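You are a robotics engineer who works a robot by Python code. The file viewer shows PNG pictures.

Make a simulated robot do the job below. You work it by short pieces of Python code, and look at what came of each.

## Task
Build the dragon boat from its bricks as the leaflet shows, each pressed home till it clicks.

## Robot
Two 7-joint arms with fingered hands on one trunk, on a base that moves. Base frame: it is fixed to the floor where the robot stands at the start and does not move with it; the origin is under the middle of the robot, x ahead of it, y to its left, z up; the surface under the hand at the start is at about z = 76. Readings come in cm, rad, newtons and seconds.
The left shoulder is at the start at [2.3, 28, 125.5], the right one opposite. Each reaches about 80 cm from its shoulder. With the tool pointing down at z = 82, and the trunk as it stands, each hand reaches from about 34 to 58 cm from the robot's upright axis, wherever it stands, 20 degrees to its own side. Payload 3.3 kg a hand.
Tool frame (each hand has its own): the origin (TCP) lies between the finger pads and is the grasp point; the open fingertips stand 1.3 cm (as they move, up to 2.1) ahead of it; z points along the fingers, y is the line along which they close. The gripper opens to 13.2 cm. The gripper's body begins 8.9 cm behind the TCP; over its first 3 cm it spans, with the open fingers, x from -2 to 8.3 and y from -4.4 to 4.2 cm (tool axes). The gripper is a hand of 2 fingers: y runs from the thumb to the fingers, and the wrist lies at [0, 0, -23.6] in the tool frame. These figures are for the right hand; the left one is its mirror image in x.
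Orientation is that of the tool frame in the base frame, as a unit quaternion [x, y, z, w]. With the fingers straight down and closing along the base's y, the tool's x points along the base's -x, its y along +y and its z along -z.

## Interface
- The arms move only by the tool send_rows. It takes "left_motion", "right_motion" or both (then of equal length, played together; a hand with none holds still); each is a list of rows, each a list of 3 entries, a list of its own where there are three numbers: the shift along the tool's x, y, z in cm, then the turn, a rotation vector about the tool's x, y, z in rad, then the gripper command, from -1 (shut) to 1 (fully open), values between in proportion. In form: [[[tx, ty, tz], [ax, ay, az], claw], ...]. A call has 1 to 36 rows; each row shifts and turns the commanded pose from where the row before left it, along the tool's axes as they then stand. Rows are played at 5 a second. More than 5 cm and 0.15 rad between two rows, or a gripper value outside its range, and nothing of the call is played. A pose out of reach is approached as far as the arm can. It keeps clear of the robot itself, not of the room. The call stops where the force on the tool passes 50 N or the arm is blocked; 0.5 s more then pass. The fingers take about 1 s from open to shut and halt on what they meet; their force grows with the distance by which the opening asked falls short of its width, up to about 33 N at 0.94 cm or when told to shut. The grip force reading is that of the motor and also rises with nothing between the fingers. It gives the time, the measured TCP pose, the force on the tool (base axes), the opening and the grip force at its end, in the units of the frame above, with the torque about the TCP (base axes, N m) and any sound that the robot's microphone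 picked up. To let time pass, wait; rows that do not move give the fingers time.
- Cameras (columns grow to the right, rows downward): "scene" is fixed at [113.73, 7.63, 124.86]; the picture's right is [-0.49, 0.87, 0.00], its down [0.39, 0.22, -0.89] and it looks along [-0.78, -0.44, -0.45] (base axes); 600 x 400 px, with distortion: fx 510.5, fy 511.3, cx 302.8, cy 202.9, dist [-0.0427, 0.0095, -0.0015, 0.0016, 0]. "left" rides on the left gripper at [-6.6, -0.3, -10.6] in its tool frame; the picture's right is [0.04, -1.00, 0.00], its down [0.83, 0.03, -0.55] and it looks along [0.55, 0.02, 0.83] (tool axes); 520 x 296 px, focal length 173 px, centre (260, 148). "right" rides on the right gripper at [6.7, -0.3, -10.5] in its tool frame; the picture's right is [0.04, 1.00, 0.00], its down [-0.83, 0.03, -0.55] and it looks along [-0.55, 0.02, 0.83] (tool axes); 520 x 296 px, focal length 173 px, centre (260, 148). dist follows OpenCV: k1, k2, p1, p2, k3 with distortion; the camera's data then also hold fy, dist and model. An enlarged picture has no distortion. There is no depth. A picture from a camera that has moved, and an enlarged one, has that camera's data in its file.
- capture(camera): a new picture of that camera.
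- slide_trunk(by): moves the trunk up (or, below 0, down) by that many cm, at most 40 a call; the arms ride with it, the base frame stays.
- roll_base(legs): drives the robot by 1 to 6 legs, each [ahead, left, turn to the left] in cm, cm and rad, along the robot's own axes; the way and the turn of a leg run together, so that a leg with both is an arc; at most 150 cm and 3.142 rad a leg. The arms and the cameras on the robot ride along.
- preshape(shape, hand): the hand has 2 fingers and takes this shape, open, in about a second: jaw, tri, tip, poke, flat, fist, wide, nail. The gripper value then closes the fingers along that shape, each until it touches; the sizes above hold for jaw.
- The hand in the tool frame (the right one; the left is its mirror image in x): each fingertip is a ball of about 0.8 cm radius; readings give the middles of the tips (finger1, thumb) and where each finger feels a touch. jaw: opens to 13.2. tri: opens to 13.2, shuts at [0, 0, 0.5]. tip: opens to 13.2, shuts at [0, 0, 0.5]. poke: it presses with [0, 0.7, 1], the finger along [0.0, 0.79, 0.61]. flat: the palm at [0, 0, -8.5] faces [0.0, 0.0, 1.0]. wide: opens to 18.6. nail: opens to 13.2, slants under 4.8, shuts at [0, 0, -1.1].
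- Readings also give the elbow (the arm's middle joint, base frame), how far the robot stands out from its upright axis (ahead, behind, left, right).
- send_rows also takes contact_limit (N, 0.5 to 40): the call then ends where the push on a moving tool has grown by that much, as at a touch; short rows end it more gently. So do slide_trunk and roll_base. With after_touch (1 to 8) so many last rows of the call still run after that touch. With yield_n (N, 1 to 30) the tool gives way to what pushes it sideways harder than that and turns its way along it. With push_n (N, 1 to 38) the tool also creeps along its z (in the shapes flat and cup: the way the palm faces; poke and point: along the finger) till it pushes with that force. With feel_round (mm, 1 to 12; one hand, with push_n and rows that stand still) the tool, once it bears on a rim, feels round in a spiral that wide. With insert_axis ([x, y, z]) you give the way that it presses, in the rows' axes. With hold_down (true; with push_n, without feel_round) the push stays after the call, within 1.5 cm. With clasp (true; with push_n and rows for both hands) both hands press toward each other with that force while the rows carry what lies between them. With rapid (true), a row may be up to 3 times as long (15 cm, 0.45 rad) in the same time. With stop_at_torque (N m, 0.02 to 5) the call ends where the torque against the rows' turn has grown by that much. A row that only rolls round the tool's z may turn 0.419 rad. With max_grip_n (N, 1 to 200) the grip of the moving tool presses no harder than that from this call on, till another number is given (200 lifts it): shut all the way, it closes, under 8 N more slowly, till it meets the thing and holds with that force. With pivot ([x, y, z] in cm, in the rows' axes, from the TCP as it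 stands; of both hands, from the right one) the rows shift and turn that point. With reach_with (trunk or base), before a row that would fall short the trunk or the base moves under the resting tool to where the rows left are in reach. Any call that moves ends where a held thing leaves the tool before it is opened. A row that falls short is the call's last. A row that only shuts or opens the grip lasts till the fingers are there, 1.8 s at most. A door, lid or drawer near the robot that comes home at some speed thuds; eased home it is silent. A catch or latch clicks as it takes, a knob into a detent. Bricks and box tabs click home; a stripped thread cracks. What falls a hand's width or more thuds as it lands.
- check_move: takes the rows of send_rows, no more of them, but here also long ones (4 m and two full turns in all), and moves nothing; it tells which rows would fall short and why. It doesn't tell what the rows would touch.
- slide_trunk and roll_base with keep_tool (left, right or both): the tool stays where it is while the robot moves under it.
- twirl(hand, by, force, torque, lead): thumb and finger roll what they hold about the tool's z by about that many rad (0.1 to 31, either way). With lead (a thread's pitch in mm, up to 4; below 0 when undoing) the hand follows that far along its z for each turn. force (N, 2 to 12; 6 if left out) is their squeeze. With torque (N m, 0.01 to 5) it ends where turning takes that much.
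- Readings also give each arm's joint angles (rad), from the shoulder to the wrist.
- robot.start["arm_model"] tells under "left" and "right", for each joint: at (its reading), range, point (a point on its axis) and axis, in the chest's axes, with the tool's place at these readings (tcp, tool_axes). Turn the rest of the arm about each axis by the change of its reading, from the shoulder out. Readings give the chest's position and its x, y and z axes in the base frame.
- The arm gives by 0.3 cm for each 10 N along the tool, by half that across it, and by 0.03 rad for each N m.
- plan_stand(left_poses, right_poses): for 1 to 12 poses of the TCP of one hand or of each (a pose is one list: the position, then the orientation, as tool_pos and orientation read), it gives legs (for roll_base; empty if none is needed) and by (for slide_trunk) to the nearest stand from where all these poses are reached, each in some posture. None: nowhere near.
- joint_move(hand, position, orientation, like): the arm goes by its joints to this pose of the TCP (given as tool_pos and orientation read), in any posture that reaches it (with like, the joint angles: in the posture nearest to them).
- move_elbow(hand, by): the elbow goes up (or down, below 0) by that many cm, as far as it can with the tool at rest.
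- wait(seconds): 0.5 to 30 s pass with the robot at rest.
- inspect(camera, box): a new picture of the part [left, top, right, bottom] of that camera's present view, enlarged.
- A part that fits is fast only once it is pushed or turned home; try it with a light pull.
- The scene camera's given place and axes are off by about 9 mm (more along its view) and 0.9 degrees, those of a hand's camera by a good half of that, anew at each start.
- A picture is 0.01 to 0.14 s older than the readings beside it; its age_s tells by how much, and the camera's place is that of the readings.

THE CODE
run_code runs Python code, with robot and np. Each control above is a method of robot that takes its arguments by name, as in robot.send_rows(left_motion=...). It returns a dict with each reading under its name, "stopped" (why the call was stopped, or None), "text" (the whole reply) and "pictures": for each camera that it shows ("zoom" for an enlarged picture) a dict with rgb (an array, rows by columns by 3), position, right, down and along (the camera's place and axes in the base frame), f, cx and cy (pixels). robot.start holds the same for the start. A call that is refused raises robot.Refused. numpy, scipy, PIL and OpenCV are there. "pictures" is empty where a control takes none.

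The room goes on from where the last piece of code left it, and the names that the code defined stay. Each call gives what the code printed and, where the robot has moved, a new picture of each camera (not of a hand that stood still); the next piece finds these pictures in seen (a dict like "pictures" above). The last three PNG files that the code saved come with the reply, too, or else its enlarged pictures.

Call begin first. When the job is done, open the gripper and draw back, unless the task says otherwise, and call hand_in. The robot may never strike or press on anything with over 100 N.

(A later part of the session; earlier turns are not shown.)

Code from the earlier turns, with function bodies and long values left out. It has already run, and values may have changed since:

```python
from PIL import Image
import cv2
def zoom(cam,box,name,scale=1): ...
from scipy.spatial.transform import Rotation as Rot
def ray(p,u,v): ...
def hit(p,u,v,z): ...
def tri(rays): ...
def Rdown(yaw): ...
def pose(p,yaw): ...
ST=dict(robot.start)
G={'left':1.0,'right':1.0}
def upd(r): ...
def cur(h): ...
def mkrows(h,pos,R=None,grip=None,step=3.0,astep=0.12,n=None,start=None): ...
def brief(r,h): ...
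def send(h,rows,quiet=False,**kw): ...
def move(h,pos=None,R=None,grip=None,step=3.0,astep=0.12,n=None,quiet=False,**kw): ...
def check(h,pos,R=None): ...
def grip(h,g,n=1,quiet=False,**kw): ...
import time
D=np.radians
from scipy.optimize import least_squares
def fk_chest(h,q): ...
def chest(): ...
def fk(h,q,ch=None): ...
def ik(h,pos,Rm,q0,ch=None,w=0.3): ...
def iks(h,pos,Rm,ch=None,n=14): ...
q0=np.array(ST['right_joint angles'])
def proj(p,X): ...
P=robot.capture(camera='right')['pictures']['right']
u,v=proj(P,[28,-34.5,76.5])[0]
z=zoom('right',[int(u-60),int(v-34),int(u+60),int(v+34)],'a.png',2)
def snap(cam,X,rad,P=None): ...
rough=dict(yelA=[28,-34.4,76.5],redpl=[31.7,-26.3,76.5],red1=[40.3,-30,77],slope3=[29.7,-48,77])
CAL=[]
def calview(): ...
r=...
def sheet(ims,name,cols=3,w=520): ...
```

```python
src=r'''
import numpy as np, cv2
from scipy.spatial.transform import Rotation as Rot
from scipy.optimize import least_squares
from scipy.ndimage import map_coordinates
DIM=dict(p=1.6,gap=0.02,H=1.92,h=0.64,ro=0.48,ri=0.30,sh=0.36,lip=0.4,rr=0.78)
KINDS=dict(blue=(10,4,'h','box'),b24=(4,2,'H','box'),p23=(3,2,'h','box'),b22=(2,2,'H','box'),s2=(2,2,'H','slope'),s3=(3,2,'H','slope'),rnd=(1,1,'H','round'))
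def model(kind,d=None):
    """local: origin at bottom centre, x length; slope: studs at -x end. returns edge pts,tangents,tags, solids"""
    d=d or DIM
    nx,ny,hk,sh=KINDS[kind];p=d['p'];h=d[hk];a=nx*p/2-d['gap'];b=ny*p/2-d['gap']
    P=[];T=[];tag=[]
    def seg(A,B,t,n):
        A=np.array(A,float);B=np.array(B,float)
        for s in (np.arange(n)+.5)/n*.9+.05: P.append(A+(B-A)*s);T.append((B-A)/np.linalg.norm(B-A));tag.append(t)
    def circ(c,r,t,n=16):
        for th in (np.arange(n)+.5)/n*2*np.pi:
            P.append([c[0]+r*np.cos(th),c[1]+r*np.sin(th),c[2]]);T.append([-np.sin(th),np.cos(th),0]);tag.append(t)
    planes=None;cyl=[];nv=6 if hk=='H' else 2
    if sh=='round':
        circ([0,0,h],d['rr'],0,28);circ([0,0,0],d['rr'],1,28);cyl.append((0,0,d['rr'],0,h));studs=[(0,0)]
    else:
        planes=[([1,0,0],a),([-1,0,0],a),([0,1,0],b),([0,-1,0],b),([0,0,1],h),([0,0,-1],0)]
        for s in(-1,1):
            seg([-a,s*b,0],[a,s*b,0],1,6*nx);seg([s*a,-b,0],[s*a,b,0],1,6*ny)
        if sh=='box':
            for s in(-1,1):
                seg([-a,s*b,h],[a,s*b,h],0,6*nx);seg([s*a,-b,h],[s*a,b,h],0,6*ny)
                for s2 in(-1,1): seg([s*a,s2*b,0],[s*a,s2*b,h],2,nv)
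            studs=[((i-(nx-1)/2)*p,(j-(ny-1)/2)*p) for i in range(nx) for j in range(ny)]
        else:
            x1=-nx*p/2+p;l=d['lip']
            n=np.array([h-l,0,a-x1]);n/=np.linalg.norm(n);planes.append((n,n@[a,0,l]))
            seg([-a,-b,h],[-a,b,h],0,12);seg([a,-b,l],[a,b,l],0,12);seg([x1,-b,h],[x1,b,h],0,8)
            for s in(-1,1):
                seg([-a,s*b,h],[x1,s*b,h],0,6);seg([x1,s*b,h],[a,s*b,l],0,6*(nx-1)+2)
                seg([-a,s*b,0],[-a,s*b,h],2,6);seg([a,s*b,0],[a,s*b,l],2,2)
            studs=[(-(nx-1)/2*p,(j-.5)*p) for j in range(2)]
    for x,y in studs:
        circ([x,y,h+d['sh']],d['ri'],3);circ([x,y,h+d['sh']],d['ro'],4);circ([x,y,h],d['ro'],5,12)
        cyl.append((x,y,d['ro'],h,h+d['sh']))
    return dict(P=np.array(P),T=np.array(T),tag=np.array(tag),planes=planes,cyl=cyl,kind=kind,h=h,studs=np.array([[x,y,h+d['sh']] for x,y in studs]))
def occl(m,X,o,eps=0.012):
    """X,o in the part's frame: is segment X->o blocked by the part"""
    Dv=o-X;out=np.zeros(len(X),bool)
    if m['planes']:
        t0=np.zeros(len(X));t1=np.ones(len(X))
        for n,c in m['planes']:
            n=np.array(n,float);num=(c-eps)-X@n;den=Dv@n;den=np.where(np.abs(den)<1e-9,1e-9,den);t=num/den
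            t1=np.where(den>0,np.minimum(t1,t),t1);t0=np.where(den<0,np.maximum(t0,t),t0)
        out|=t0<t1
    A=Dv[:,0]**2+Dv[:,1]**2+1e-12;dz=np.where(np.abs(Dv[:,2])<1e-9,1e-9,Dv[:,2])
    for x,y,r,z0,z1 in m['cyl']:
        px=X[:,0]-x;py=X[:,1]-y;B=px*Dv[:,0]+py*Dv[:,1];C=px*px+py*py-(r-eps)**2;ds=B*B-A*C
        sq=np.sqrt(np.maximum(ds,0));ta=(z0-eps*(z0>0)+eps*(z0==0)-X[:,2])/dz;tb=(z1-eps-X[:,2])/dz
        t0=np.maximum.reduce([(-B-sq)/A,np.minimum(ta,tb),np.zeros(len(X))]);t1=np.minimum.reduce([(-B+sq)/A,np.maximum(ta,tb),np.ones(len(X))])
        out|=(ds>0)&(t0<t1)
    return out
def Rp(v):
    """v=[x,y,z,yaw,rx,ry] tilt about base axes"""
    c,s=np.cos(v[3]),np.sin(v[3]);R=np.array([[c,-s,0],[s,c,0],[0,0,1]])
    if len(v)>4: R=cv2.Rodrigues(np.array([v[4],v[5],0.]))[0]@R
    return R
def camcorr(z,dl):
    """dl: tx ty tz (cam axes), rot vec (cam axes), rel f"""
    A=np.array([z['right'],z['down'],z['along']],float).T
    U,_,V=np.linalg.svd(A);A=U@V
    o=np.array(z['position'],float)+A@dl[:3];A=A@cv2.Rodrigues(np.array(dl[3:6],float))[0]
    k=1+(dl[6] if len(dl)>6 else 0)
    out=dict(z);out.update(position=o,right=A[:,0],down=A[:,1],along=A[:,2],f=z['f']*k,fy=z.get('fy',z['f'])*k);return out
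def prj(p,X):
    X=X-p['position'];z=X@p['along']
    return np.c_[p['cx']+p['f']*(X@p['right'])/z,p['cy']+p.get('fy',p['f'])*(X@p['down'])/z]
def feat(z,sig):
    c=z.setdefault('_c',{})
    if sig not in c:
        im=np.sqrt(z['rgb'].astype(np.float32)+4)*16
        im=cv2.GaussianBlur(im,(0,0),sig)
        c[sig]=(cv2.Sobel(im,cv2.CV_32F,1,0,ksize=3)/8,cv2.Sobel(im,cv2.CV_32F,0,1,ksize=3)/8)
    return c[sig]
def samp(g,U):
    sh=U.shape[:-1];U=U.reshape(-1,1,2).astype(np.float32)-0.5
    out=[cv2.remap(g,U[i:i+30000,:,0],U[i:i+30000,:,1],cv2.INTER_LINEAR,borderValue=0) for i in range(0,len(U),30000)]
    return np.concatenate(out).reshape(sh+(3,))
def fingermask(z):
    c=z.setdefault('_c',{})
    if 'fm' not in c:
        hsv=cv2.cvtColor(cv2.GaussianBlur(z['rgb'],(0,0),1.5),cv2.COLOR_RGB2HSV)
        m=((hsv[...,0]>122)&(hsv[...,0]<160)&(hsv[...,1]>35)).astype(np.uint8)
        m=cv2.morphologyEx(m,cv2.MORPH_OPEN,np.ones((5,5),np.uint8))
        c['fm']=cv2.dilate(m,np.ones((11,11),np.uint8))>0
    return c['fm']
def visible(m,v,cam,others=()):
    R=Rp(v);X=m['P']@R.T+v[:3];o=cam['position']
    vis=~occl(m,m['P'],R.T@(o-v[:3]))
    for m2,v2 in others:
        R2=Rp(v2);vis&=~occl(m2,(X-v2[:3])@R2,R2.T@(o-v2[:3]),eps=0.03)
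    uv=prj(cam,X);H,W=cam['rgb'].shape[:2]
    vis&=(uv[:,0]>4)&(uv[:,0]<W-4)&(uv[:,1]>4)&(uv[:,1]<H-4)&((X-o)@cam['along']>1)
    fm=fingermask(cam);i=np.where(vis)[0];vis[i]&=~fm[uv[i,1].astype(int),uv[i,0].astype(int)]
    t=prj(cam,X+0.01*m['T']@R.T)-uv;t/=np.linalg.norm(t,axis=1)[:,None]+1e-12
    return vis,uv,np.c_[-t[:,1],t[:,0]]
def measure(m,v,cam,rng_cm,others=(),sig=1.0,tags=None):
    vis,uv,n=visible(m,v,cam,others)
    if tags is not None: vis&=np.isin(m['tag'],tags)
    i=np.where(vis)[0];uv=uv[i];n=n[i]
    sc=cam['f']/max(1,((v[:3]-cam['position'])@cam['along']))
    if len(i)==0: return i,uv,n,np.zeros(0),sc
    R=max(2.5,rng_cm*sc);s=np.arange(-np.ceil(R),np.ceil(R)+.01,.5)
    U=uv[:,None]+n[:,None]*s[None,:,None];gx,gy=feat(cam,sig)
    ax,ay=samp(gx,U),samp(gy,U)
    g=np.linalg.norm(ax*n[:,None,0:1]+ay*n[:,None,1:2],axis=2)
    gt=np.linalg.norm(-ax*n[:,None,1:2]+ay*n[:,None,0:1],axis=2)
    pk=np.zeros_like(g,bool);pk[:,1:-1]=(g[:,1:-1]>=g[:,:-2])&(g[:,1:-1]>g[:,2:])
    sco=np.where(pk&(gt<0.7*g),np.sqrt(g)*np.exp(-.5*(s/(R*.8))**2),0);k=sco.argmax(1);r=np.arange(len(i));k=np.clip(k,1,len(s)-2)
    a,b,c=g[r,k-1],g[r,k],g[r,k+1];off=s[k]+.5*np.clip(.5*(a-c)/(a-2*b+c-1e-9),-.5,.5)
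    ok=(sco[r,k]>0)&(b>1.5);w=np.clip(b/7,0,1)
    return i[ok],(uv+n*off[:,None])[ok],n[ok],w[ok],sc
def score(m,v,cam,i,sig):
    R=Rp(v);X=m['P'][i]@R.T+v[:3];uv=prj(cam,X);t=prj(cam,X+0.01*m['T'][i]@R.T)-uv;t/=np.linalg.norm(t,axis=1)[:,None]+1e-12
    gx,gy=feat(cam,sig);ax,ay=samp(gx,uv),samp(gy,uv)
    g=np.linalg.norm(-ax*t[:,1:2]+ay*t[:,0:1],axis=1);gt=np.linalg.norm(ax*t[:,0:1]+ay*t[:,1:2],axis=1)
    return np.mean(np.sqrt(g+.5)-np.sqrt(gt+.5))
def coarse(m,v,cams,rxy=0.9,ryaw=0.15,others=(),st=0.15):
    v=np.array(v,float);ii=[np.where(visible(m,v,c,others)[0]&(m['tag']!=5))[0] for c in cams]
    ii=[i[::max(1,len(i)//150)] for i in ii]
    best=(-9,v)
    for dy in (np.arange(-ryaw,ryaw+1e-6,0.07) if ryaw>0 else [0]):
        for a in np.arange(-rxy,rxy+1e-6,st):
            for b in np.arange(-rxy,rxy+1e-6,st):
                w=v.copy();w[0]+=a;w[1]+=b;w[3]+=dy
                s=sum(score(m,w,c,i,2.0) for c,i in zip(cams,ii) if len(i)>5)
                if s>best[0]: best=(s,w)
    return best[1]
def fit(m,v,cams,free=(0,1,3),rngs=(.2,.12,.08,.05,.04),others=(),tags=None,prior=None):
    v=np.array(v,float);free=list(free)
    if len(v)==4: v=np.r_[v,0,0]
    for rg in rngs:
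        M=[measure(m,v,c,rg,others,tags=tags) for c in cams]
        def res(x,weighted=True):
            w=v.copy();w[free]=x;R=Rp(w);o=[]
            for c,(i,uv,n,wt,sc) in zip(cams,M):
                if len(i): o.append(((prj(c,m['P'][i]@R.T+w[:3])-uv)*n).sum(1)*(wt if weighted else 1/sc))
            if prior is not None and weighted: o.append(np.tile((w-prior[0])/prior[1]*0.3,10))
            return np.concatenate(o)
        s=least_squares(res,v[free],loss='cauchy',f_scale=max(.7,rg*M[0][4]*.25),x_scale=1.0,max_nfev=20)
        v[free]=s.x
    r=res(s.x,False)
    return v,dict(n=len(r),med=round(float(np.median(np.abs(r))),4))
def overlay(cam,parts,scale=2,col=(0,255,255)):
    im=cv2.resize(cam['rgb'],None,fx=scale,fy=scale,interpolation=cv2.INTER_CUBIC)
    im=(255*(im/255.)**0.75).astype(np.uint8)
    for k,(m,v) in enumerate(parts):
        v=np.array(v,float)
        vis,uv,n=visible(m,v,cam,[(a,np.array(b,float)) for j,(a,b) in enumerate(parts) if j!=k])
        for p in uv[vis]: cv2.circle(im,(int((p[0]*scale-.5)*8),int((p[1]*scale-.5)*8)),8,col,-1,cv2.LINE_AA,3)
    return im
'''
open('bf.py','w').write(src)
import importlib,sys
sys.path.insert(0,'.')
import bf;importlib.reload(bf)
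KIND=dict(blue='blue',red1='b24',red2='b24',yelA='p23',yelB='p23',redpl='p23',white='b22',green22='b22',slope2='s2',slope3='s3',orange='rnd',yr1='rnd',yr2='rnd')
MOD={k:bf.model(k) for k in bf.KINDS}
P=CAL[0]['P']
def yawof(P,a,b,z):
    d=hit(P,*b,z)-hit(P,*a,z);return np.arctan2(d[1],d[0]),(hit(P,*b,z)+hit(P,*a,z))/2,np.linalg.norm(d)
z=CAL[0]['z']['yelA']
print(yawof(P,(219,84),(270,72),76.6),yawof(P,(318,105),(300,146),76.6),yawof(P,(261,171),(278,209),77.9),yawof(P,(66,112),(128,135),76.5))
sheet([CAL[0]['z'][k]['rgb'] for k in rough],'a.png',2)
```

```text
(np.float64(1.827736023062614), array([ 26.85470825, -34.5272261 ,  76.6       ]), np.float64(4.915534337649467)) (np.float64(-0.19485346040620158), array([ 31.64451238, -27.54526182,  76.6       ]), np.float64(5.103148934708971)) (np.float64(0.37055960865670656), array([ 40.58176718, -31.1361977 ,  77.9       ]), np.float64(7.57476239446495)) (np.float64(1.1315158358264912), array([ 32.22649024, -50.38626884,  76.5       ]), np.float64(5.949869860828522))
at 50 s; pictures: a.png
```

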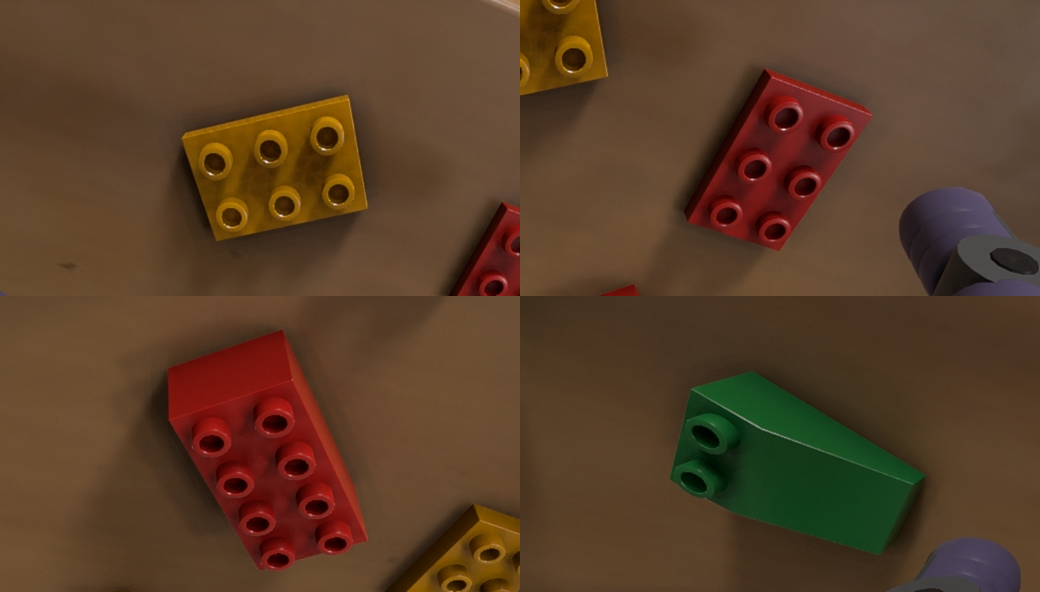

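```python
init=dict(yelA=[28.4,-34.2,76,1.83],redpl=[32,-26,76,-0.2],red1=[40.3,-29.8,76,0.33],slope3=[30,-48,76,1.15])
t0=time.time()
FITS={}
for ci,c in enumerate(CAL):
    for k,z in c['z'].items():
        if k=='slope3' and ci not in(0,2,3,7): continue
        cam=bf.camcorr(z,np.zeros(7));m=MOD[KIND[k]]
        z['_c']=cam.setdefault('_c',{})
        v=bf.coarse(m,init[k],[cam],rxy=0.9,ryaw=0.07)
        v,info=bf.fit(m,v,[cam],free=(0,1,2,3),rngs=(.25,.2,.12,.08,.05))
        FITS[ci,k]=v;print(ci,k,v[:4].round(2),info)
print(time.time()-t0)
for nm,k in zip('abc',['yelA','redpl','red1']):
    sheet([bf.overlay(bf.camcorr(c['z'][k],np.zeros(7)),[(MOD[KIND[k]],FITS[ci,k])]) for ci,c in enumerate(CAL) if (ci,k) in FITS],nm+'.png',3,600)
```

```text
0 yelA [ 28.26 -34.05  76.72   1.83] {'n': 304, 'med': 0.0157}
0 redpl [ 31.78 -26.35  76.6   -0.31] {'n': 319, 'med': 0.0173}
0 red1 [ 40.02 -29.78  76.57   0.45] {'n': 418, 'med': 0.0143}
0 slope3 [ 30.21 -47.83  76.84   0.91] {'n': 170, 'med': 0.0197}
1 yelA [ 28.39 -34.02  76.71   1.83] {'n': 293, 'med': 0.0125}
1 redpl [ 31.94 -26.33  76.51  -0.31] {'n': 291, 'med': 0.014}
1 red1 [ 40.14 -29.76  76.47   0.46] {'n': 416, 'med': 0.0174}
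2 yelA [ 28.49 -34.2   76.71   1.83] {'n': 314, 'med': 0.015}
2 redpl [ 31.99 -26.5   76.67  -0.31] {'n': 304, 'med': 0.0155}
2 red1 [ 40.19 -29.95  76.59   0.45] {'n': 420, 'med': 0.0172}
2 slope3 [ 30.48 -47.82  76.73   0.91] {'n': 151, 'med': 0.0193}
3 yelA [ 28.32 -34.24  76.84   1.83] {'n': 298, 'med': 0.0136}
3 redpl [ 31.87 -26.55  76.55  -0.31] {'n': 308, 'med': 0.0161}
3 red1 [ 40.07 -30.01  76.55   0.45] {'n': 416, 'med': 0.015}
3 slope3 [ 30.26 -47.97  76.94   0.91] {'n': 177, 'med': 0.0198}
4 yelA [ 28.11 -34.27  76.47   1.83] {'n': 286, 'med': 0.015}
4 redpl [ 31.63 -26.54  76.32  -0.31] {'n': 298, 'med': 0.0138}
4 red1 [ 39.8  -29.98  76.44   0.46] {'n': 388, 'med': 0.0157}
5 yelA [ 28.18 -34.47  76.71   1.83] {'n': 324, 'med': 0.0158}
5 redpl [ 31.7  -26.78  76.75  -0.31] {'n': 322, 'med': 0.0154}
5 red1 [ 39.84 -30.23  76.89   0.45] {'n': 380, 'med': 0.0182}
6 yelA [ 28.35 -34.48  76.59   1.83] {'n': 323, 'med': 0.0154}
6 redpl [ 31.85 -26.79  76.64  -0.31] {'n': 320, 'med': 0.0119}
6 red1 [ 40.   -30.24  76.72   0.45] {'n': 424, 'med': 0.0162}
7 yelA [ 28.42 -34.48  76.49   1.83] {'n': 304, 'med': 0.0148}
7 redpl [ 31.91 -26.79  76.59  -0.31] {'n': 323, 'med': 0.0132}
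7 slope3 [ 30.35 -48.27  76.28   0.91] {'n': 161, 'med': 0.017}
8 yelA [ 28.54 -34.27  76.52   1.83] {'n': 318, 'med': 0.0149}
8 redpl [ 32.05 -26.58  76.63  -0.31] {'n': 305, 'med': 0.0113}
8 red1 [ 40.2  -30.05  76.52   0.45] {'n': 302, 'med': 0.0189}
9.702420711517334
at 50 s; pictures: a.png, b.png, c.png
```

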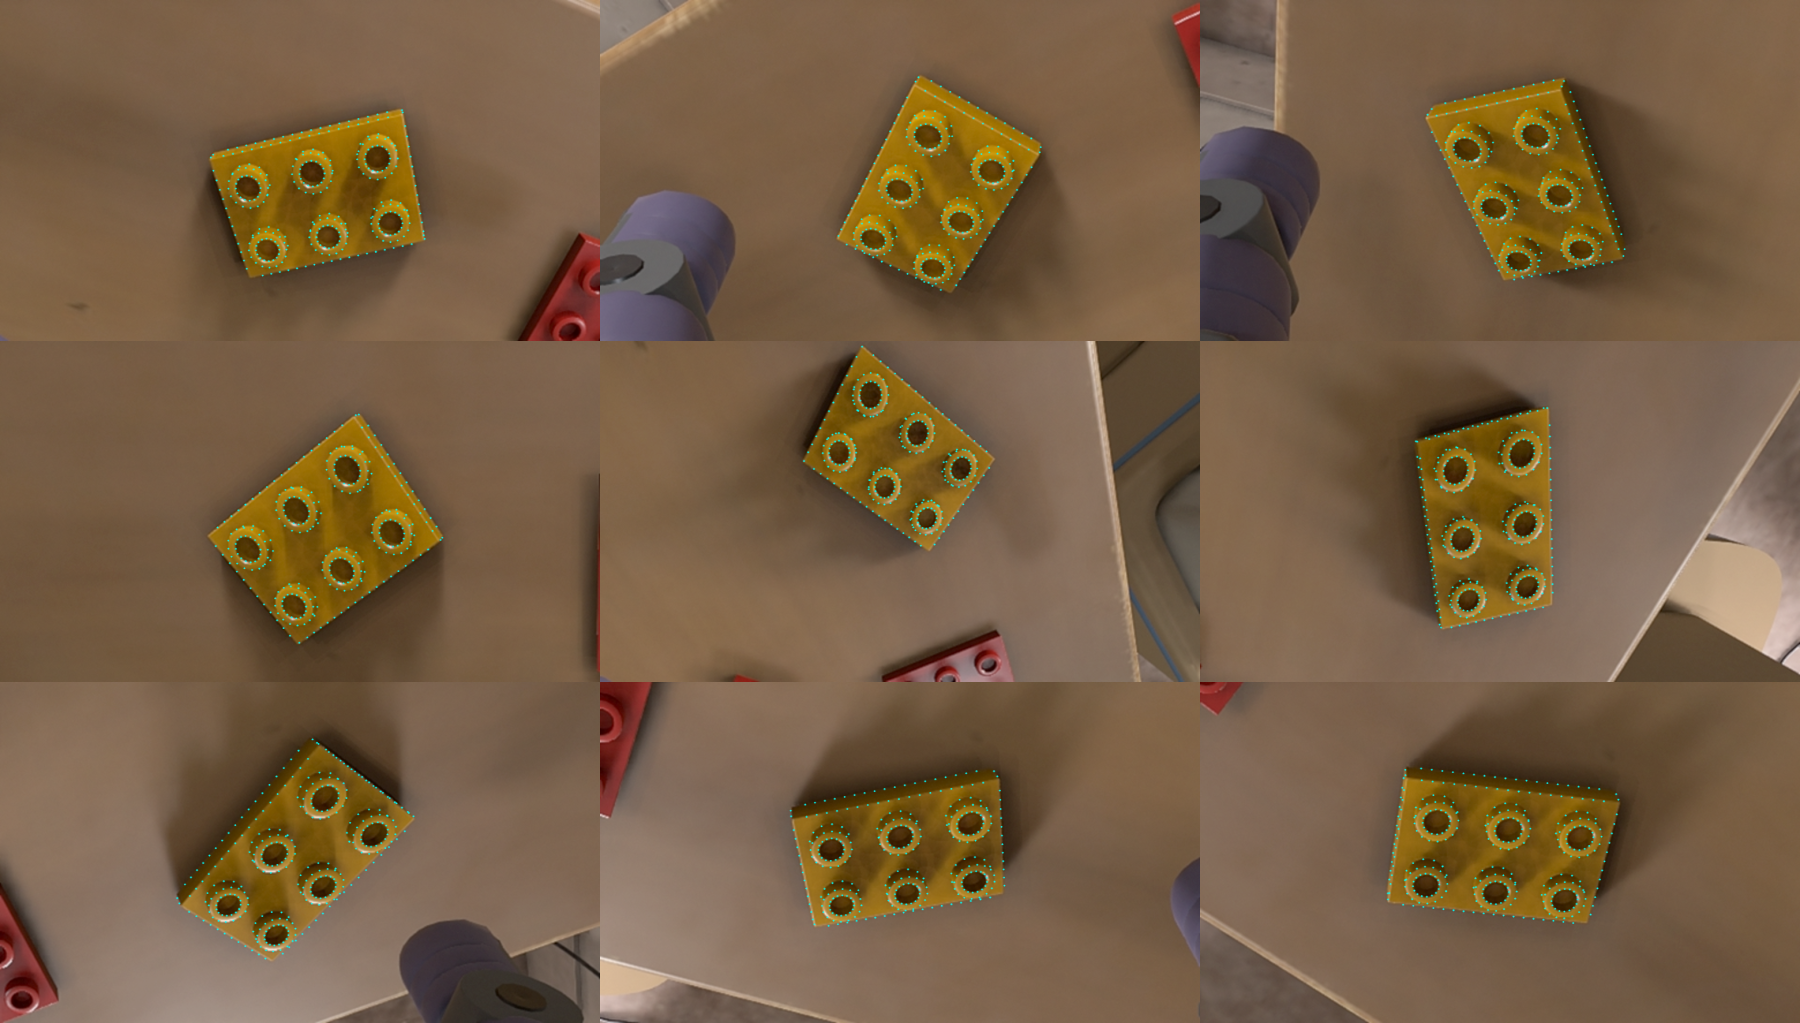

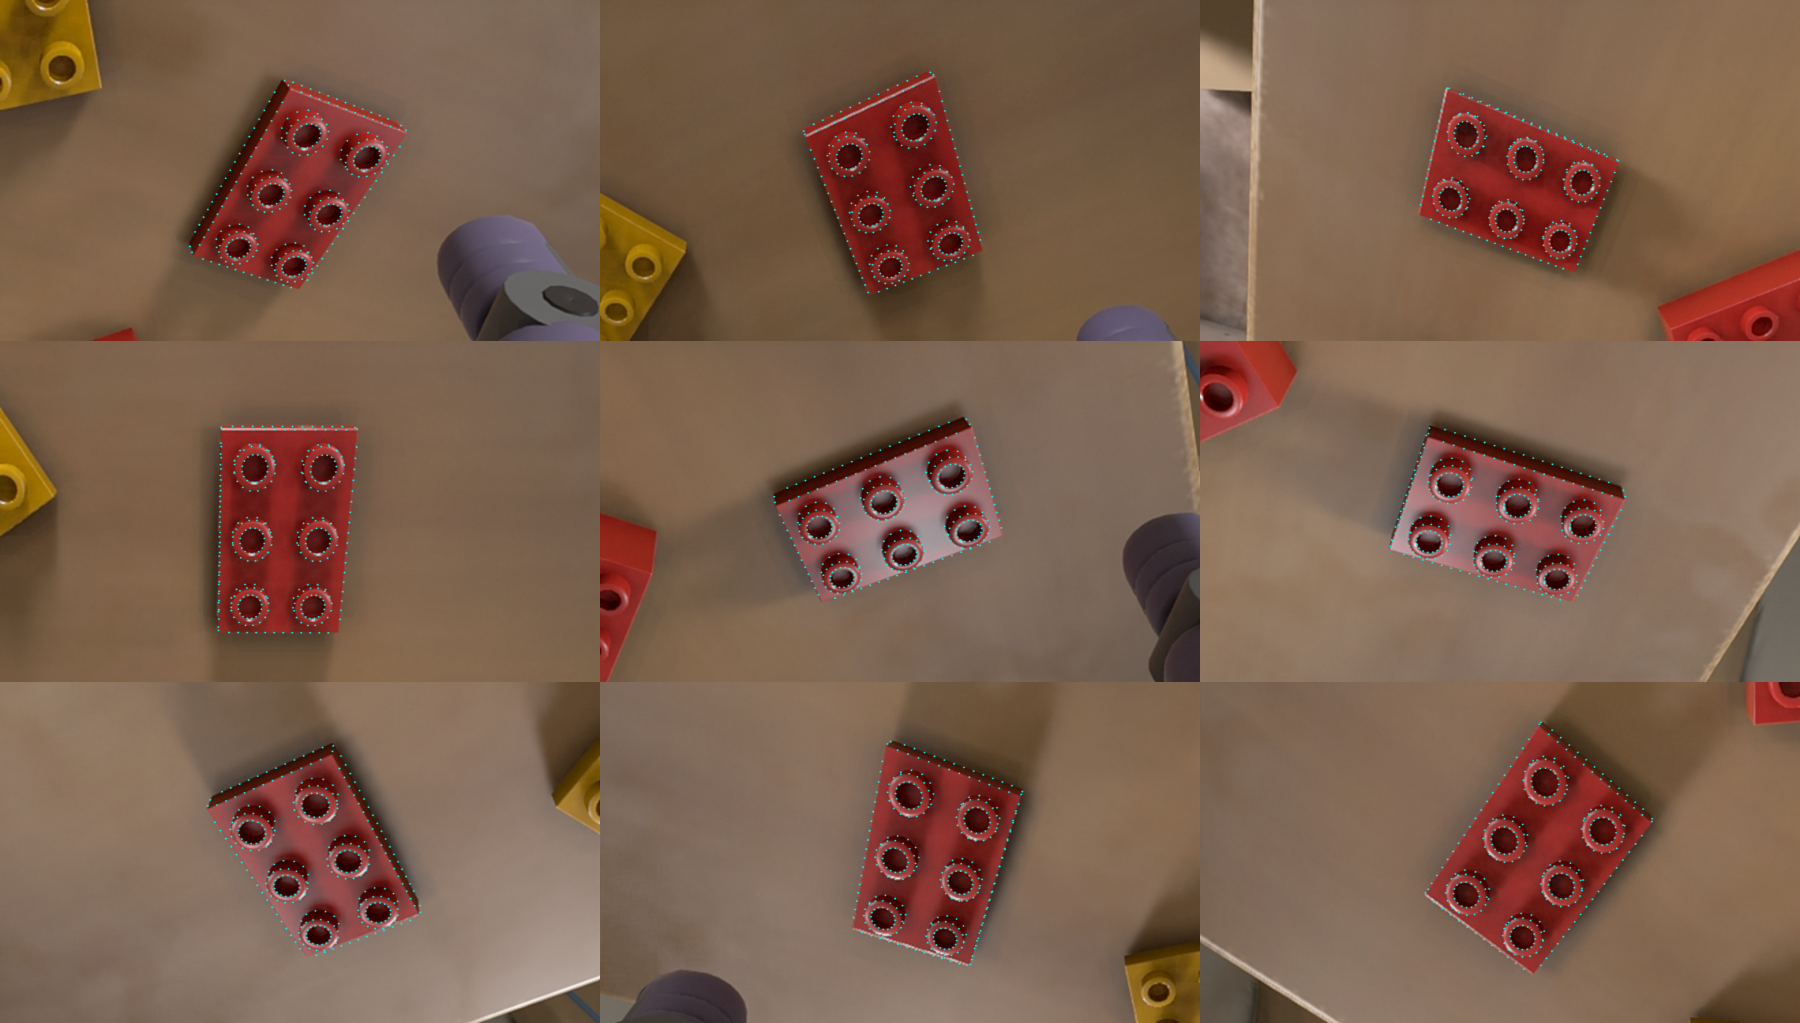

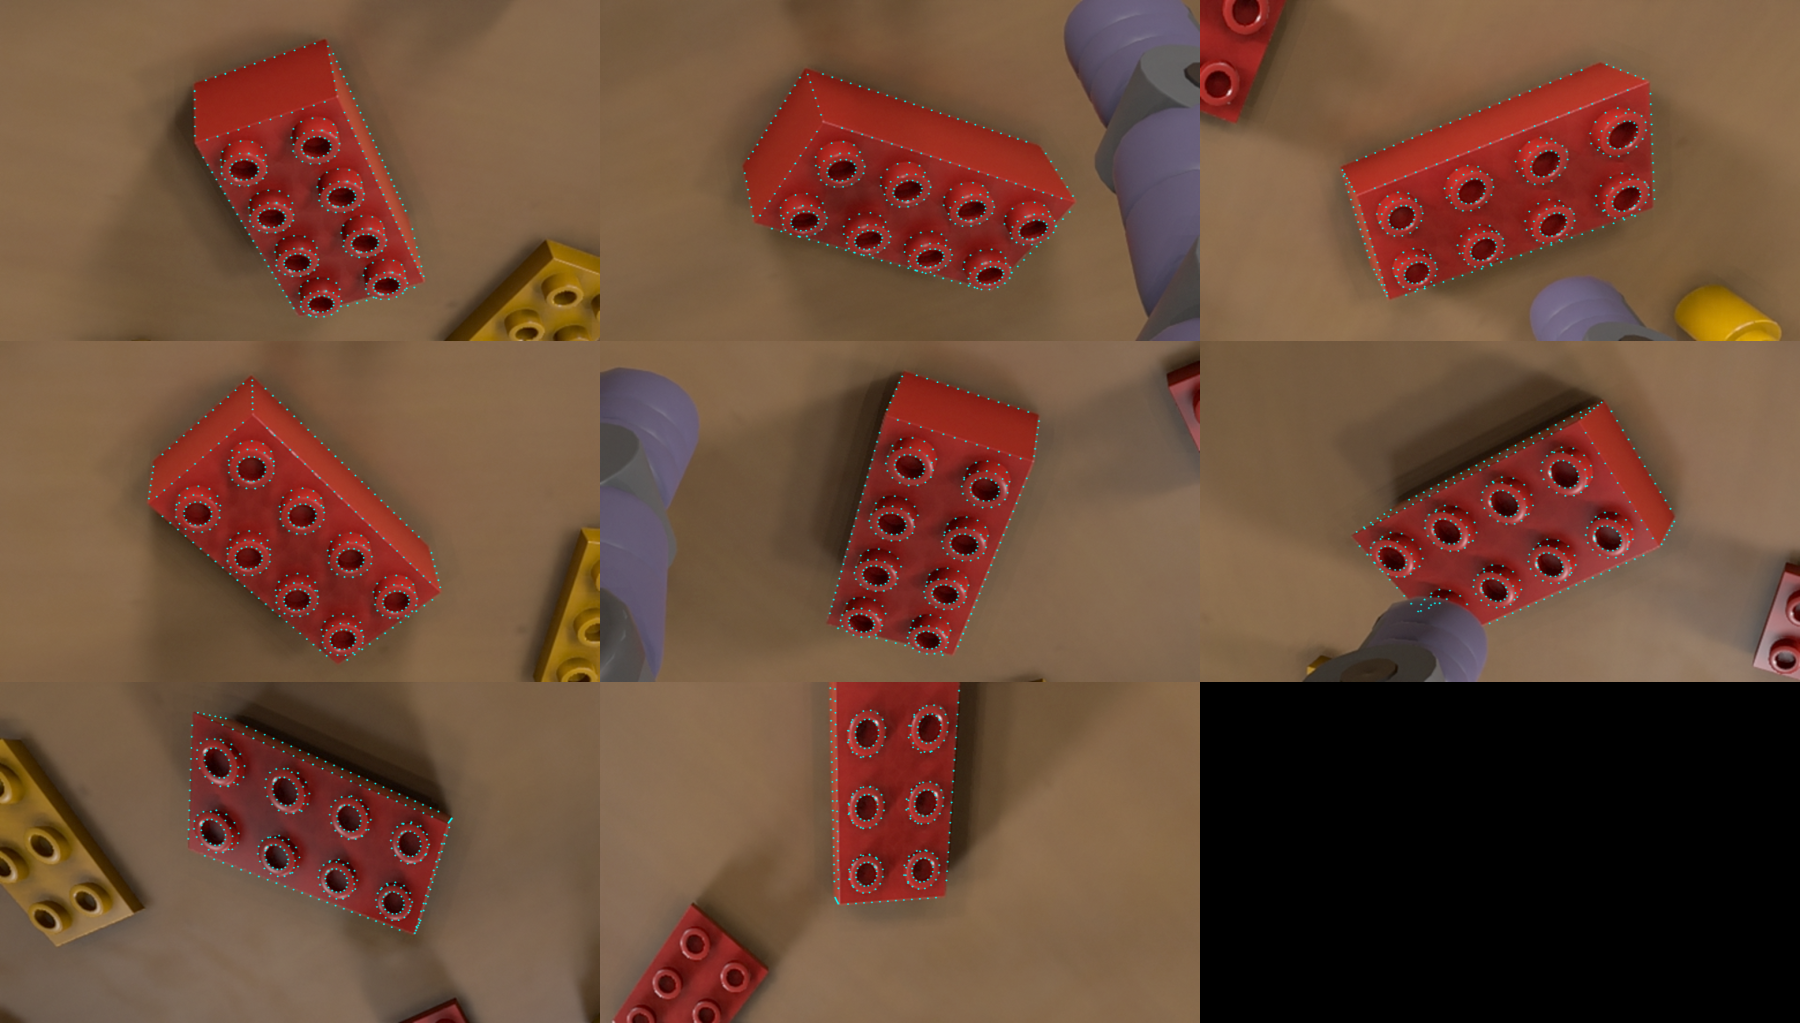

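```python
names=['yelA','redpl','red1','slope3'];dk=['p','gap','H','h','ro','ri','sh','lip']
keys=list(FITS)
def viewcam(z,dl,dv):
    c=bf.camcorr(z,dl);R=cv2.Rodrigues(np.array(dv[3:]))[0]
    piv=c['position']+c['along']*12.4
    c['position']=piv+R@(c['position']-piv)+dv[:3]
    for a in('right','down','along'): c[a]=R@c[a]
    return c
def unpack(x):
    dl=x[:7];d=dict(bf.DIM);d.update(dict(zip(dk,x[7:15])));zt=x[15]
    B={k:np.array([x[16+3*i],x[17+3*i],zt,x[18+3*i],0,0]) for i,k in enumerate(names)}
    dv=x[28:].reshape(-1,6);return dl,d,B,dv
x=np.r_[np.zeros(7),[bf.DIM[k] for k in dk],76.6,np.concatenate([np.mean([FITS[a][[0,1,3]] for a in keys if a[1]==k],0) for k in names]),np.zeros(6*len(CAL))]
def getM(x,rg,first=False):
    dl,d,B,dv=unpack(x);mods={k:bf.model(KIND[k],d) for k in names};M={}
    for ci,k in keys:
        z=CAL[ci]['z'][k]
        if first: M[ci,k]=bf.measure(mods[k],FITS[ci,k],bf.camcorr(z,np.zeros(7)),rg)
        else: M[ci,k]=bf.measure(mods[k],B[k],viewcam(z,dl,dv[ci]),rg)
    return M
def resid(x,M):
    dl,d,B,dv=unpack(x);mods={k:bf.model(KIND[k],d) for k in names};o=[]
    for (ci,k),(i,uv,n,w,sc) in M.items():
        c=viewcam(CAL[ci]['z'][k],dl,dv[ci]);v=B[k]
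        o.append(((bf.prj(c,mods[k]['P'][i]@bf.Rp(v).T+v[:3])-uv)*n).sum(1)*w)
    o=np.concatenate(o);o=np.sign(o)*np.sqrt(np.log1p((o/.8)**2))*.8
    return np.r_[o*0.4,(dv/[.05,.05,.05,.002,.002,.002]).ravel(),dl/[.5,.5,.5,.01,.01,.01,.005]]
for it,rg in enumerate((.08,.07,.05)):
    M=getM(x,rg,it==0)
    s=least_squares(resid,x,args=(M,),max_nfev=8,x_scale='jac');x=s.x
    dl,d,B,dv=unpack(x);print(dl.round(4),{k:round(v,3) for k,v in d.items()},x[15].round(3),s.cost)
print(dv.round(3));print(B)
cov=np.linalg.inv(s.jac.T@s.jac);print(np.sqrt(np.diag(cov))[:16].round(4))
```

```text
[-0.2844  0.0155  0.0191 -0.0056  0.0042  0.0144 -0.    ] {'p': np.float64(1.603), 'gap': np.float64(0.029), 'H': np.float64(1.887), 'h': np.float64(0.609), 'ro': np.float64(0.466), 'ri': np.float64(0.288), 'sh': np.float64(0.415), 'lip': np.float64(0.547), 'rr': 0.78} 76.675 181.21127279124667
[-2.836e-01  1.900e-02  2.240e-02 -5.500e-03  4.300e-03  1.420e-02
 -1.000e-04] {'p': np.float64(1.603), 'gap': np.float64(0.026), 'H': np.float64(1.873), 'h': np.float64(0.597), 'ro': np.float64(0.465), 'ri': np.float64(0.288), 'sh': np.float64(0.423), 'lip': np.float64(0.645), 'rr': 0.78} 76.681 171.44389611717037
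[-2.831e-01  2.070e-02  2.350e-02 -5.400e-03  4.200e-03  1.420e-02
 -2.000e-04] {'p': np.float64(1.603), 'gap': np.float64(0.026), 'H': np.float64(1.871), 'h': np.float64(0.595), 'ro': np.float64(0.465), 'ri': np.float64(0.288), 'sh': np.float64(0.425), 'lip': np.float64(0.662), 'rr': 0.78} 76.68 169.34373541073018
[[-0.043 -0.052 -0.061 -0.001  0.001  0.001]
 [ 0.011 -0.059 -0.017  0.001  0.    -0.001]
 [ 0.024 -0.005 -0.059  0.001  0.    -0.001]
 [-0.047  0.075 -0.077  0.001  0.001  0.001]
 [ 0.034  0.001  0.178  0.001 -0.001 -0.   ]
 [ 0.001  0.065 -0.141  0.001  0.     0.   ]
 [-0.023 -0.024  0.016  0.001  0.001  0.001]
 [ 0.054  0.046  0.102 -0.001 -0.    -0.001]
 [-0.011 -0.045  0.058 -0.001  0.001  0.   ]]
{'yelA': array([ 28.31861113, -34.253271  ,  76.68043029,   1.8173594 ,
         0.        ,   0.        ]), 'redpl': array([ 31.8930559 , -26.60032428,  76.68043029,  -0.32129024,
         0.        ,   0.        ]), 'red1': array([ 40.01454281, -30.11182015,  76.68043029,   0.44076148,
         0.        ,   0.        ]), 'slope3': array([ 30.12929143, -48.00497968,  76.68043029,   0.90014827,
         0.        ,   0.        ])}
[0.0544 0.2761 0.4146 0.001  0.0042 0.0062 0.0018 0.0092 0.0025 0.0152
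 0.0122 0.003  0.0022 0.0057 0.0172 0.5024]
at 50 s; pictures: none, as the robot has not moved
```

```python
DL={'right':x[:7].copy(),'left':np.zeros(7),'scene':np.zeros(7)}
DL['right'][6]=0
bf.DIM.update(p=1.6,gap=0.025,H=1.875,h=0.597,ro=0.465,ri=0.288,sh=0.425,lip=0.62,rr=0.76)
MOD={k:bf.model(k) for k in bf.KINDS}
ZT=76.68
POS={k:B[k].copy() for k in B}
def cc(z): return bf.camcorr(z,DL[z.get('cam','right')])
P=cc(CAL[0]['P'])
C0=hit(P,510,124,ZT);E1=hit(cc(CAL[4]['P']),600-520,563-296,ZT)
print(C0,hit(P,228,2,ZT),hit(P,291,296,ZT),hit(P,425,205,ZT))
for n,(u,v,z) in dict(b1=(205,260,77.3),b2=(277,267,77.3),b3=(272,280,77.3),b4=(201,274,77.3),leaf=(85,149,76.9),yr2=(310,275,78),white=(290,248,78.6),slope2=(222,248,78),yr1=(250,224,78),orange=(339,232,78),yelB=(322,210,77.3)).items(): print(n,hit(P,u,v,z).round(1))
ang=D(-17);e_=np.array([np.cos(ang),np.sin(ang),0]);m_=np.array([-np.sin(ang),np.cos(ang),0])
for eb in (5,15):
  for dz in (0,):
    b=np.array([30.7,-4.7,0])+eb*e_+31*m_;A=Rot.from_euler('z',ang).as_matrix();ch=(b+A@[0.9,0,125.4+dz],A@chest()[1])
    print('stand',eb,dz,b)
    for n,pos in dict(plA=[68,-28,78],plB=[65,-42,78],plBh=[65,-42,90],yelA=[28.3,-34.3,77.5],redpl=[32,-26.6,77.5],red2=[42,-13.5,78],slope3=[30,-48,78],green22=[24,-56,78],yr2=[68,-20,78]).items():
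        o=iks('right',pos,Rdown(D(-100)),ch,n=8)
        print('  ',n,[(q.round(1).tolist(),round(m,2)) for q,m in o[:2]])
```

```text
[30.92949514 -5.3817626  76.68      ] [ 21.56486747 -35.7343625   76.68      ] [ 84.75239452 -22.61220135  76.68      ] [44.83347581 -6.97404884 76.68      ]
b1 [ 61.5 -43.1  77.3]
b2 [ 64.8 -28.4  77.3]
b3 [ 71.7 -28.9  77.3]
b4 [ 68.2 -44.9  77.3]
leaf [ 35.1 -53.   76.9]
yr2 [ 67. -21.  78.]
white [ 54.1 -27.2  78.6]
slope2 [ 55.4 -39.   78. ]
yr1 [ 48.  -34.1  78. ]
orange [ 50.1 -19.5  78. ]
yelB [ 45.4 -23.2  77.3]
stand 5 0 [44.54504663 23.48358891  0.        ]
   plA [([1.2, 0.9, -1.6, 1.3, -1.1, -0.1, 1.9], np.float64(0.34)), ([1.0, 0.9, -1.4, 1.3, -1.2, -0.3, 1.8], np.float64(0.22))]
   plB [([1.3, 0.8, -2.1, 0.7, -0.9, 0.4, 1.5], np.float64(0.5)), ([0.5, 0.4, 0.6, 1.0, -0.1, -1.6, -0.7], np.float64(0.4))]
   plBh [([1.9, 0.4, 2.4, 1.2, 0.7, 0.5, 2.8], np.float64(0.15)), ([1.4, 1.0, -1.5, 0.9, -1.5, -0.0, 1.3], np.float64(0.0))]
   yelA [([-0.5, 1.8, -1.3, 1.7, 0.2, 0.0, 1.5], np.float64(0.68)), ([1.2, 0.9, 2.4, 1.6, 1.1, -0.2, 2.0], np.float64(0.18))]
   redpl [([0.6, 1.8, -2.0, 2.0, -0.1, -0.3, 1.4], np.float64(0.47)), ([2.5, 1.4, 2.1, 2.0, 0.2, -0.3, 1.5], np.float64(0.43))]
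   red2 [([-0.7, 0.0, 0.1, 2.4, 0.9, -1.7, -1.1], np.float64(0.13)), ([-0.1, 1.3, -0.9, 2.4, -0.9, -0.9, 2.0], np.float64(0.13))]
   slope3 [([0.1, 0.6, 1.5, 1.1, -0.2, -1.6, -1.5], np.float64(0.36)), ([2.7, 1.6, 2.3, 1.1, -0.3, 0.5, 1.3], np.float64(0.25))]
   green22 []
   yr2 [([1.1, 0.8, -1.6, 1.6, -1.2, -0.3, 2.1], np.float64(0.27)), ([0.2, -0.0, 0.3, 1.7, -0.1, -1.8, -0.3], np.float64(0.16))]
stand 15 0 [54.10809419 20.55987186  0.        ]
   plA [([1.0, 1.2, -1.6, 1.8, -1.1, -0.3, 2.0], np.float64(0.39)), ([1.6, -0.0, 2.4, 1.8, 0.8, -0.2, 2.9], np.float64(0.14))]
   plB [([1.0, 1.3, -1.6, 1.3, -1.0, -0.0, 1.5], np.float64(0.47)), ([0.6, 1.2, -1.0, 1.3, -1.2, -0.2, 1.4], np.float64(0.3))]
   plBh [([-0.7, 2.1, -0.1, 1.7, -0.7, 0.3, 1.9], np.float64(0.46)), ([1.9, 0.3, 2.1, 1.7, 0.9, 0.2, 2.6], np.float64(0.41))]
   yelA [([2.6, 1.5, 1.5, 1.6, 0.6, 0.0, 1.4], np.float64(0.33)), ([-1.1, 0.5, 1.1, 1.5, -1.3, -0.4, 0.4], np.float64(0.03))]
   redpl [([-0.4, 1.6, -1.7, 2.0, 0.5, -0.3, 1.3], np.float64(0.54)), ([-0.1, -0.2, 1.7, 2.0, 0.5, -1.9, -2.3], np.float64(0.13))]
   red2 [([0.1, 1.4, -2.1, 2.4, 0.6, -0.9, 1.0], np.float64(0.11)), ([-0.7, -0.4, 0.5, 2.4, 1.4, -1.7, -2.2], np.float64(0.0))]
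   slope3 [([2.4, 1.6, 2.0, 1.0, 0.4, 0.5, 1.6], np.float64(0.54)), ([0.2, 1.6, -2.1, 1.0, 0.4, 0.5, 1.6], np.float64(0.47))]
   green22 []
   yr2 [([1.2, 1.0, -2.0, 2.0, -1.0, -0.4, 2.4], np.float64(0.45)), ([1.0, 1.0, -1.6, 2.0, -1.2, -0.5, 2.3], np.float64(0.28))]
at 50 s; pictures: none, as the robot has not moved
```

```python
def gv(w): return float(np.clip(w/6.6-1,-1,1))
r=move('right',[35,-39,86],Rdown(D(0)))
r=grip('right',gv(3.2));r=grip('right',gv(3.2),2)
r=move('right',[35,-39,79.3],Rdown(0))
r=move('right',[35,-39,76.8],Rdown(0),step=0.1,contact_limit=2.5)
print(r['text'])
zoom('scene',[262,165,342,225],'a.png',2)
```

```text
right t 52.0 p [ 32.73 -32.4   88.03] ypr [-117.07   -0.24   -0.39] F [-0.1, 0.2, 0.4] w 13.19 gf 0.0 stop: None {'right hand out of reach, approached as far as the arm can': 'row 7 (row 7: joint 3, 7 at its end (1 is at the shoulder); short by 0.5 cm and 0.07 rad)', "right joints allow a turn about the tool's z of": [6.109, 0.0]}
right t 54.3 p [ 32.74 -32.39  88.03] ypr [-117.17   -0.24   -0.39] F [-0.2, 0.5, 0.3] w 2.72 gf 0.1 stop: None {'left_mean force': [0.05, 0.03, 0.05], 'right_mean force': [-0.15, -0.06, 0.0], "right joints allow a turn about the tool's z of": [6.109, 0.0]}
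  tips [[-0.05, 1.64, 0.35], [-0.02, -2.1, 0.38]]
right t 54.8 p [ 32.74 -32.39  88.03] ypr [-117.17   -0.24   -0.39] F [-0.2, -0.5, 0.1] w 3.23 gf 0.1 stop: None {'left_mean force': [0.03, -0.1, -0.08], 'right_mean force': [0.28, 0.05, -0.19], "right joints allow a turn about the tool's z of": [6.109, 0.0]}
  tips [[-0.09, 2.3, 0.44], [-0.02, -2.45, 0.31]]
right t 55.1 p [ 32.74 -32.39  88.03] ypr [-117.17   -0.24   -0.39] F [-0.7, -0.6, 1.0] w 3.23 gf 0.0 stop: None {'right hand out of reach, approached as far as the arm can': 'row 1 (row 1: joint 3, 7 at its end (1 is at the shoulder); short by 0.6 cm and 0.105 rad)', "right joints allow a turn about the tool's z of": [6.109, 0.0]}
right t 77.4 p [ 27.89 -28.71  85.9 ] ypr [-80.15  -6.86 -14.78] F [0.9, -0.5, 0.5] w 3.24 gf 0.0 stop: None {'right hand out of reach, approached as far as the arm can': 'row 16 (row 16: joint 3, 7 at its end (1 is at the shoulder); short by 0.3 cm and 0.017 rad)', "right joints allow a turn about the tool's z of": [5.934, 0.0]}
time_s: 77.4
left_tool_pos: [34.99, 24.76, 111.96]
left_orientation: [0.992, 0.129, 0.004, 0.002]
left_ft_force: [0.3, -0.2, -0.9]
left_wrist_torque: [0.0, 0.01, 0.0]
left_width: 0.01
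left_grip_force: 32.8
left_shape: jaw
left_fingertips: [[-0.05, 0.4, 0.54], [0.02, -0.48, 0.31]]
left_joint angles: [2.456, 0.539, -2.103, 1.99, -1.241, 0.639, 1.618]
left_elbow: [19.94, 40.9, 144.88]
right_tool_pos: [27.89, -28.71, 85.9]
right_orientation: [0.631, 0.762, -0.06, 0.128]
right_ft_force: [0.9, -0.5, 0.5]
right_wrist_torque: [-0.01, 0.0, -0.03]
right_width: 3.24
right_grip_force: 0.0
right_shape: jaw
right_fingertips: [[-0.09, 2.3, 0.44], [-0.02, -2.45, 0.31]]
right_joint angles: [1.857, 0.169, -2.55, 2.269, -0.942, -0.346, -2.997]
right_elbow: [30.99, -31.13, 131.22]
right hand out of reach, approached as far as the arm can: row 16 (row 16: joint 3, 7 at its end (1 is at the shoulder); short by 0.3 cm and 0.017 rad)
right joints allow a turn about the tool's z of: [5.934, 0.0]
trunk travel left (down, up): [-53.6, 22.5]
robot x, y, heading: [-0.28, 0.04, -0.0]
stands out: [39.3, 28.0, 48.0, 38.2]
chest position: [0.7, 0.02, 125.56]
chest axes: [[0.9999, 0.0, -0.0159], [0.0, 1.0, -0.0005], [0.0159, 0.0005, 0.9999]]
at 77 s; pictures: scene, right, a.png
```

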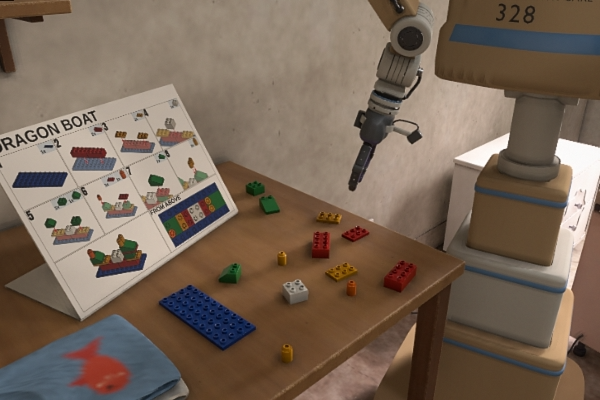

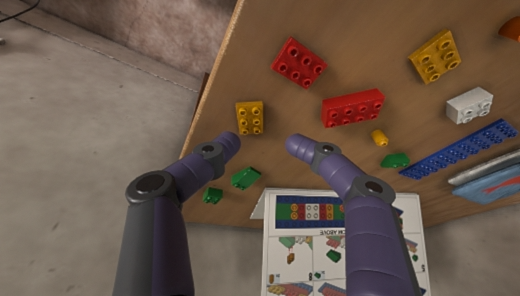

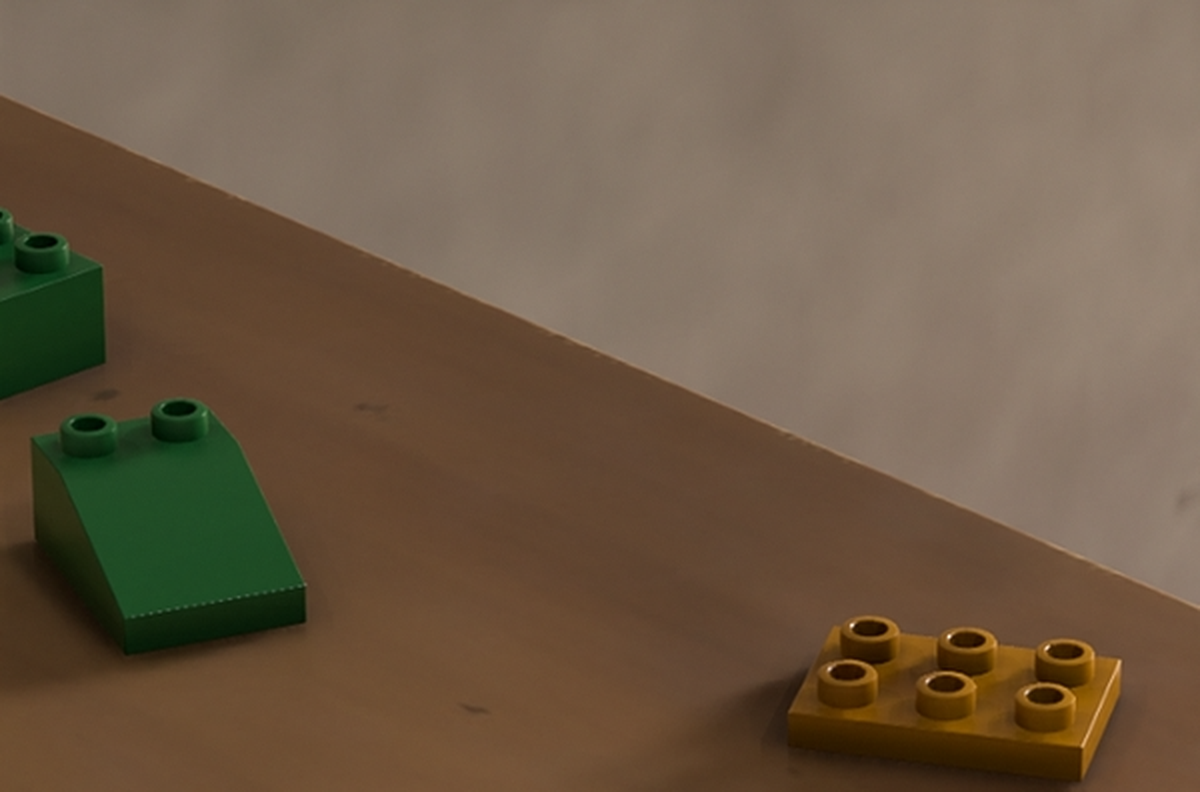

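```python
class Halt(Exception): pass
def yaw_of(R):
    x=R.apply([-1,0,0]);return np.arctan2(x[1],x[0])
def wrap(a): return (a+np.pi)%(2*np.pi)-np.pi
def chk(r):
    bad=[k for k in r if 'out of reach' in k]
    if r['stopped'] or bad: raise Halt(str(r['stopped'])+str([r[k] for k in bad]))
    return r
def path_rows(h,poses,g):
    rows=[]
    for (p0,R0),(p1,R1) in zip(poses[:-1],poses[1:]):
        rows.append([list(map(float,R0.inv().apply(p1-p0))),list(map(float,(R0.inv()*R1).as_rotvec())),float(g)])
    return rows
def go(pos,yaw=None,h='right',step=2.5,astep=0.13,quiet=False,dyaw=None,test=True,**kw):
    """tool straight down at pos with that yaw; wrist-range aware"""
    p0,R0=cur(h);y0=yaw_of(R0);pos=np.array(pos,float)
    if dyaw is None:
        d=wrap((y0 if yaw is None else yaw)-y0);q7=ST[h+'_joint angles'][6]
        if h=='right':
            if q7-d>2.95: d+=2*np.pi
            elif q7-d<-2.95: d-=2*np.pi
    else: d=dyaw
    tilt=(Rdown(y0).inv()*R0).as_rotvec()
    n=int(max(1,np.ceil(np.linalg.norm(pos-p0)/step),np.ceil((abs(d)+np.linalg.norm(tilt))/astep)))
    poses=[(p0+(pos-p0)*s,Rdown(y0+d*s)*Rot.from_rotvec(tilt*(1-s))) for s in np.linspace(0,1,n+1)]
    rows=path_rows(h,poses,G[h])
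    if test and n>2:
        t=robot.check_move(**{h+'_motion':rows[:36]})['text']
        if 'every row is in reach' not in t: raise Halt(t)
    for i in range(0,len(rows),36): r=chk(send(h,rows[i:i+36],quiet or i+36<len(rows),**kw))
    return r
def brief(r,h):
    p,R=cur(h)
    y=yaw_of(R);tl=(R*Rdown(y).inv()).as_rotvec()
    ex={k:v for k,v in r.items() if k not in robot.start and k!='pictures' and 'joints allow' not in k and not(k.startswith('left_' if h=='right' else 'right_'))}
    print(h[0],'t',r.get('time_s'),p,'yaw %.2f'%np.degrees(y),'tilt',np.degrees(tl[:2]).round(1),'F',r.get(h+'_ft_force'),'w',r.get(h+'_width'),'gf',r.get(h+'_grip_force'),'STOP '+str(r['stopped']) if r.get('stopped') else '',ex if ex else '')
go([31,-32,89],dyaw=D(-100));print(ST['right_joint angles'])
go([35,-39,86],dyaw=-wrap(yaw_of(cur('right')[1]))%(2*np.pi)-2*np.pi);print(ST['right_joint angles'])
```

```text
r t 81.0 [ 31.01 -32.21  89.05] yaw 180.00 tilt [-0.  -0.1] F [-0.2, 1.0, -0.1] w 3.24 gf 0.0  
[1.787, 0.866, -2.129, 2.133, -1.157, -0.101, -1.93]
r t 86.4 [ 34.94 -38.98  85.79] yaw 0.11 tilt [ 0.1 -0.1] F [-0.6, -0.5, -0.4] w 3.24 gf 0.1  
[1.581, 0.991, -1.951, 1.801, -1.194, -0.089, 0.794]
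at 86 s; pictures: scene, right
```

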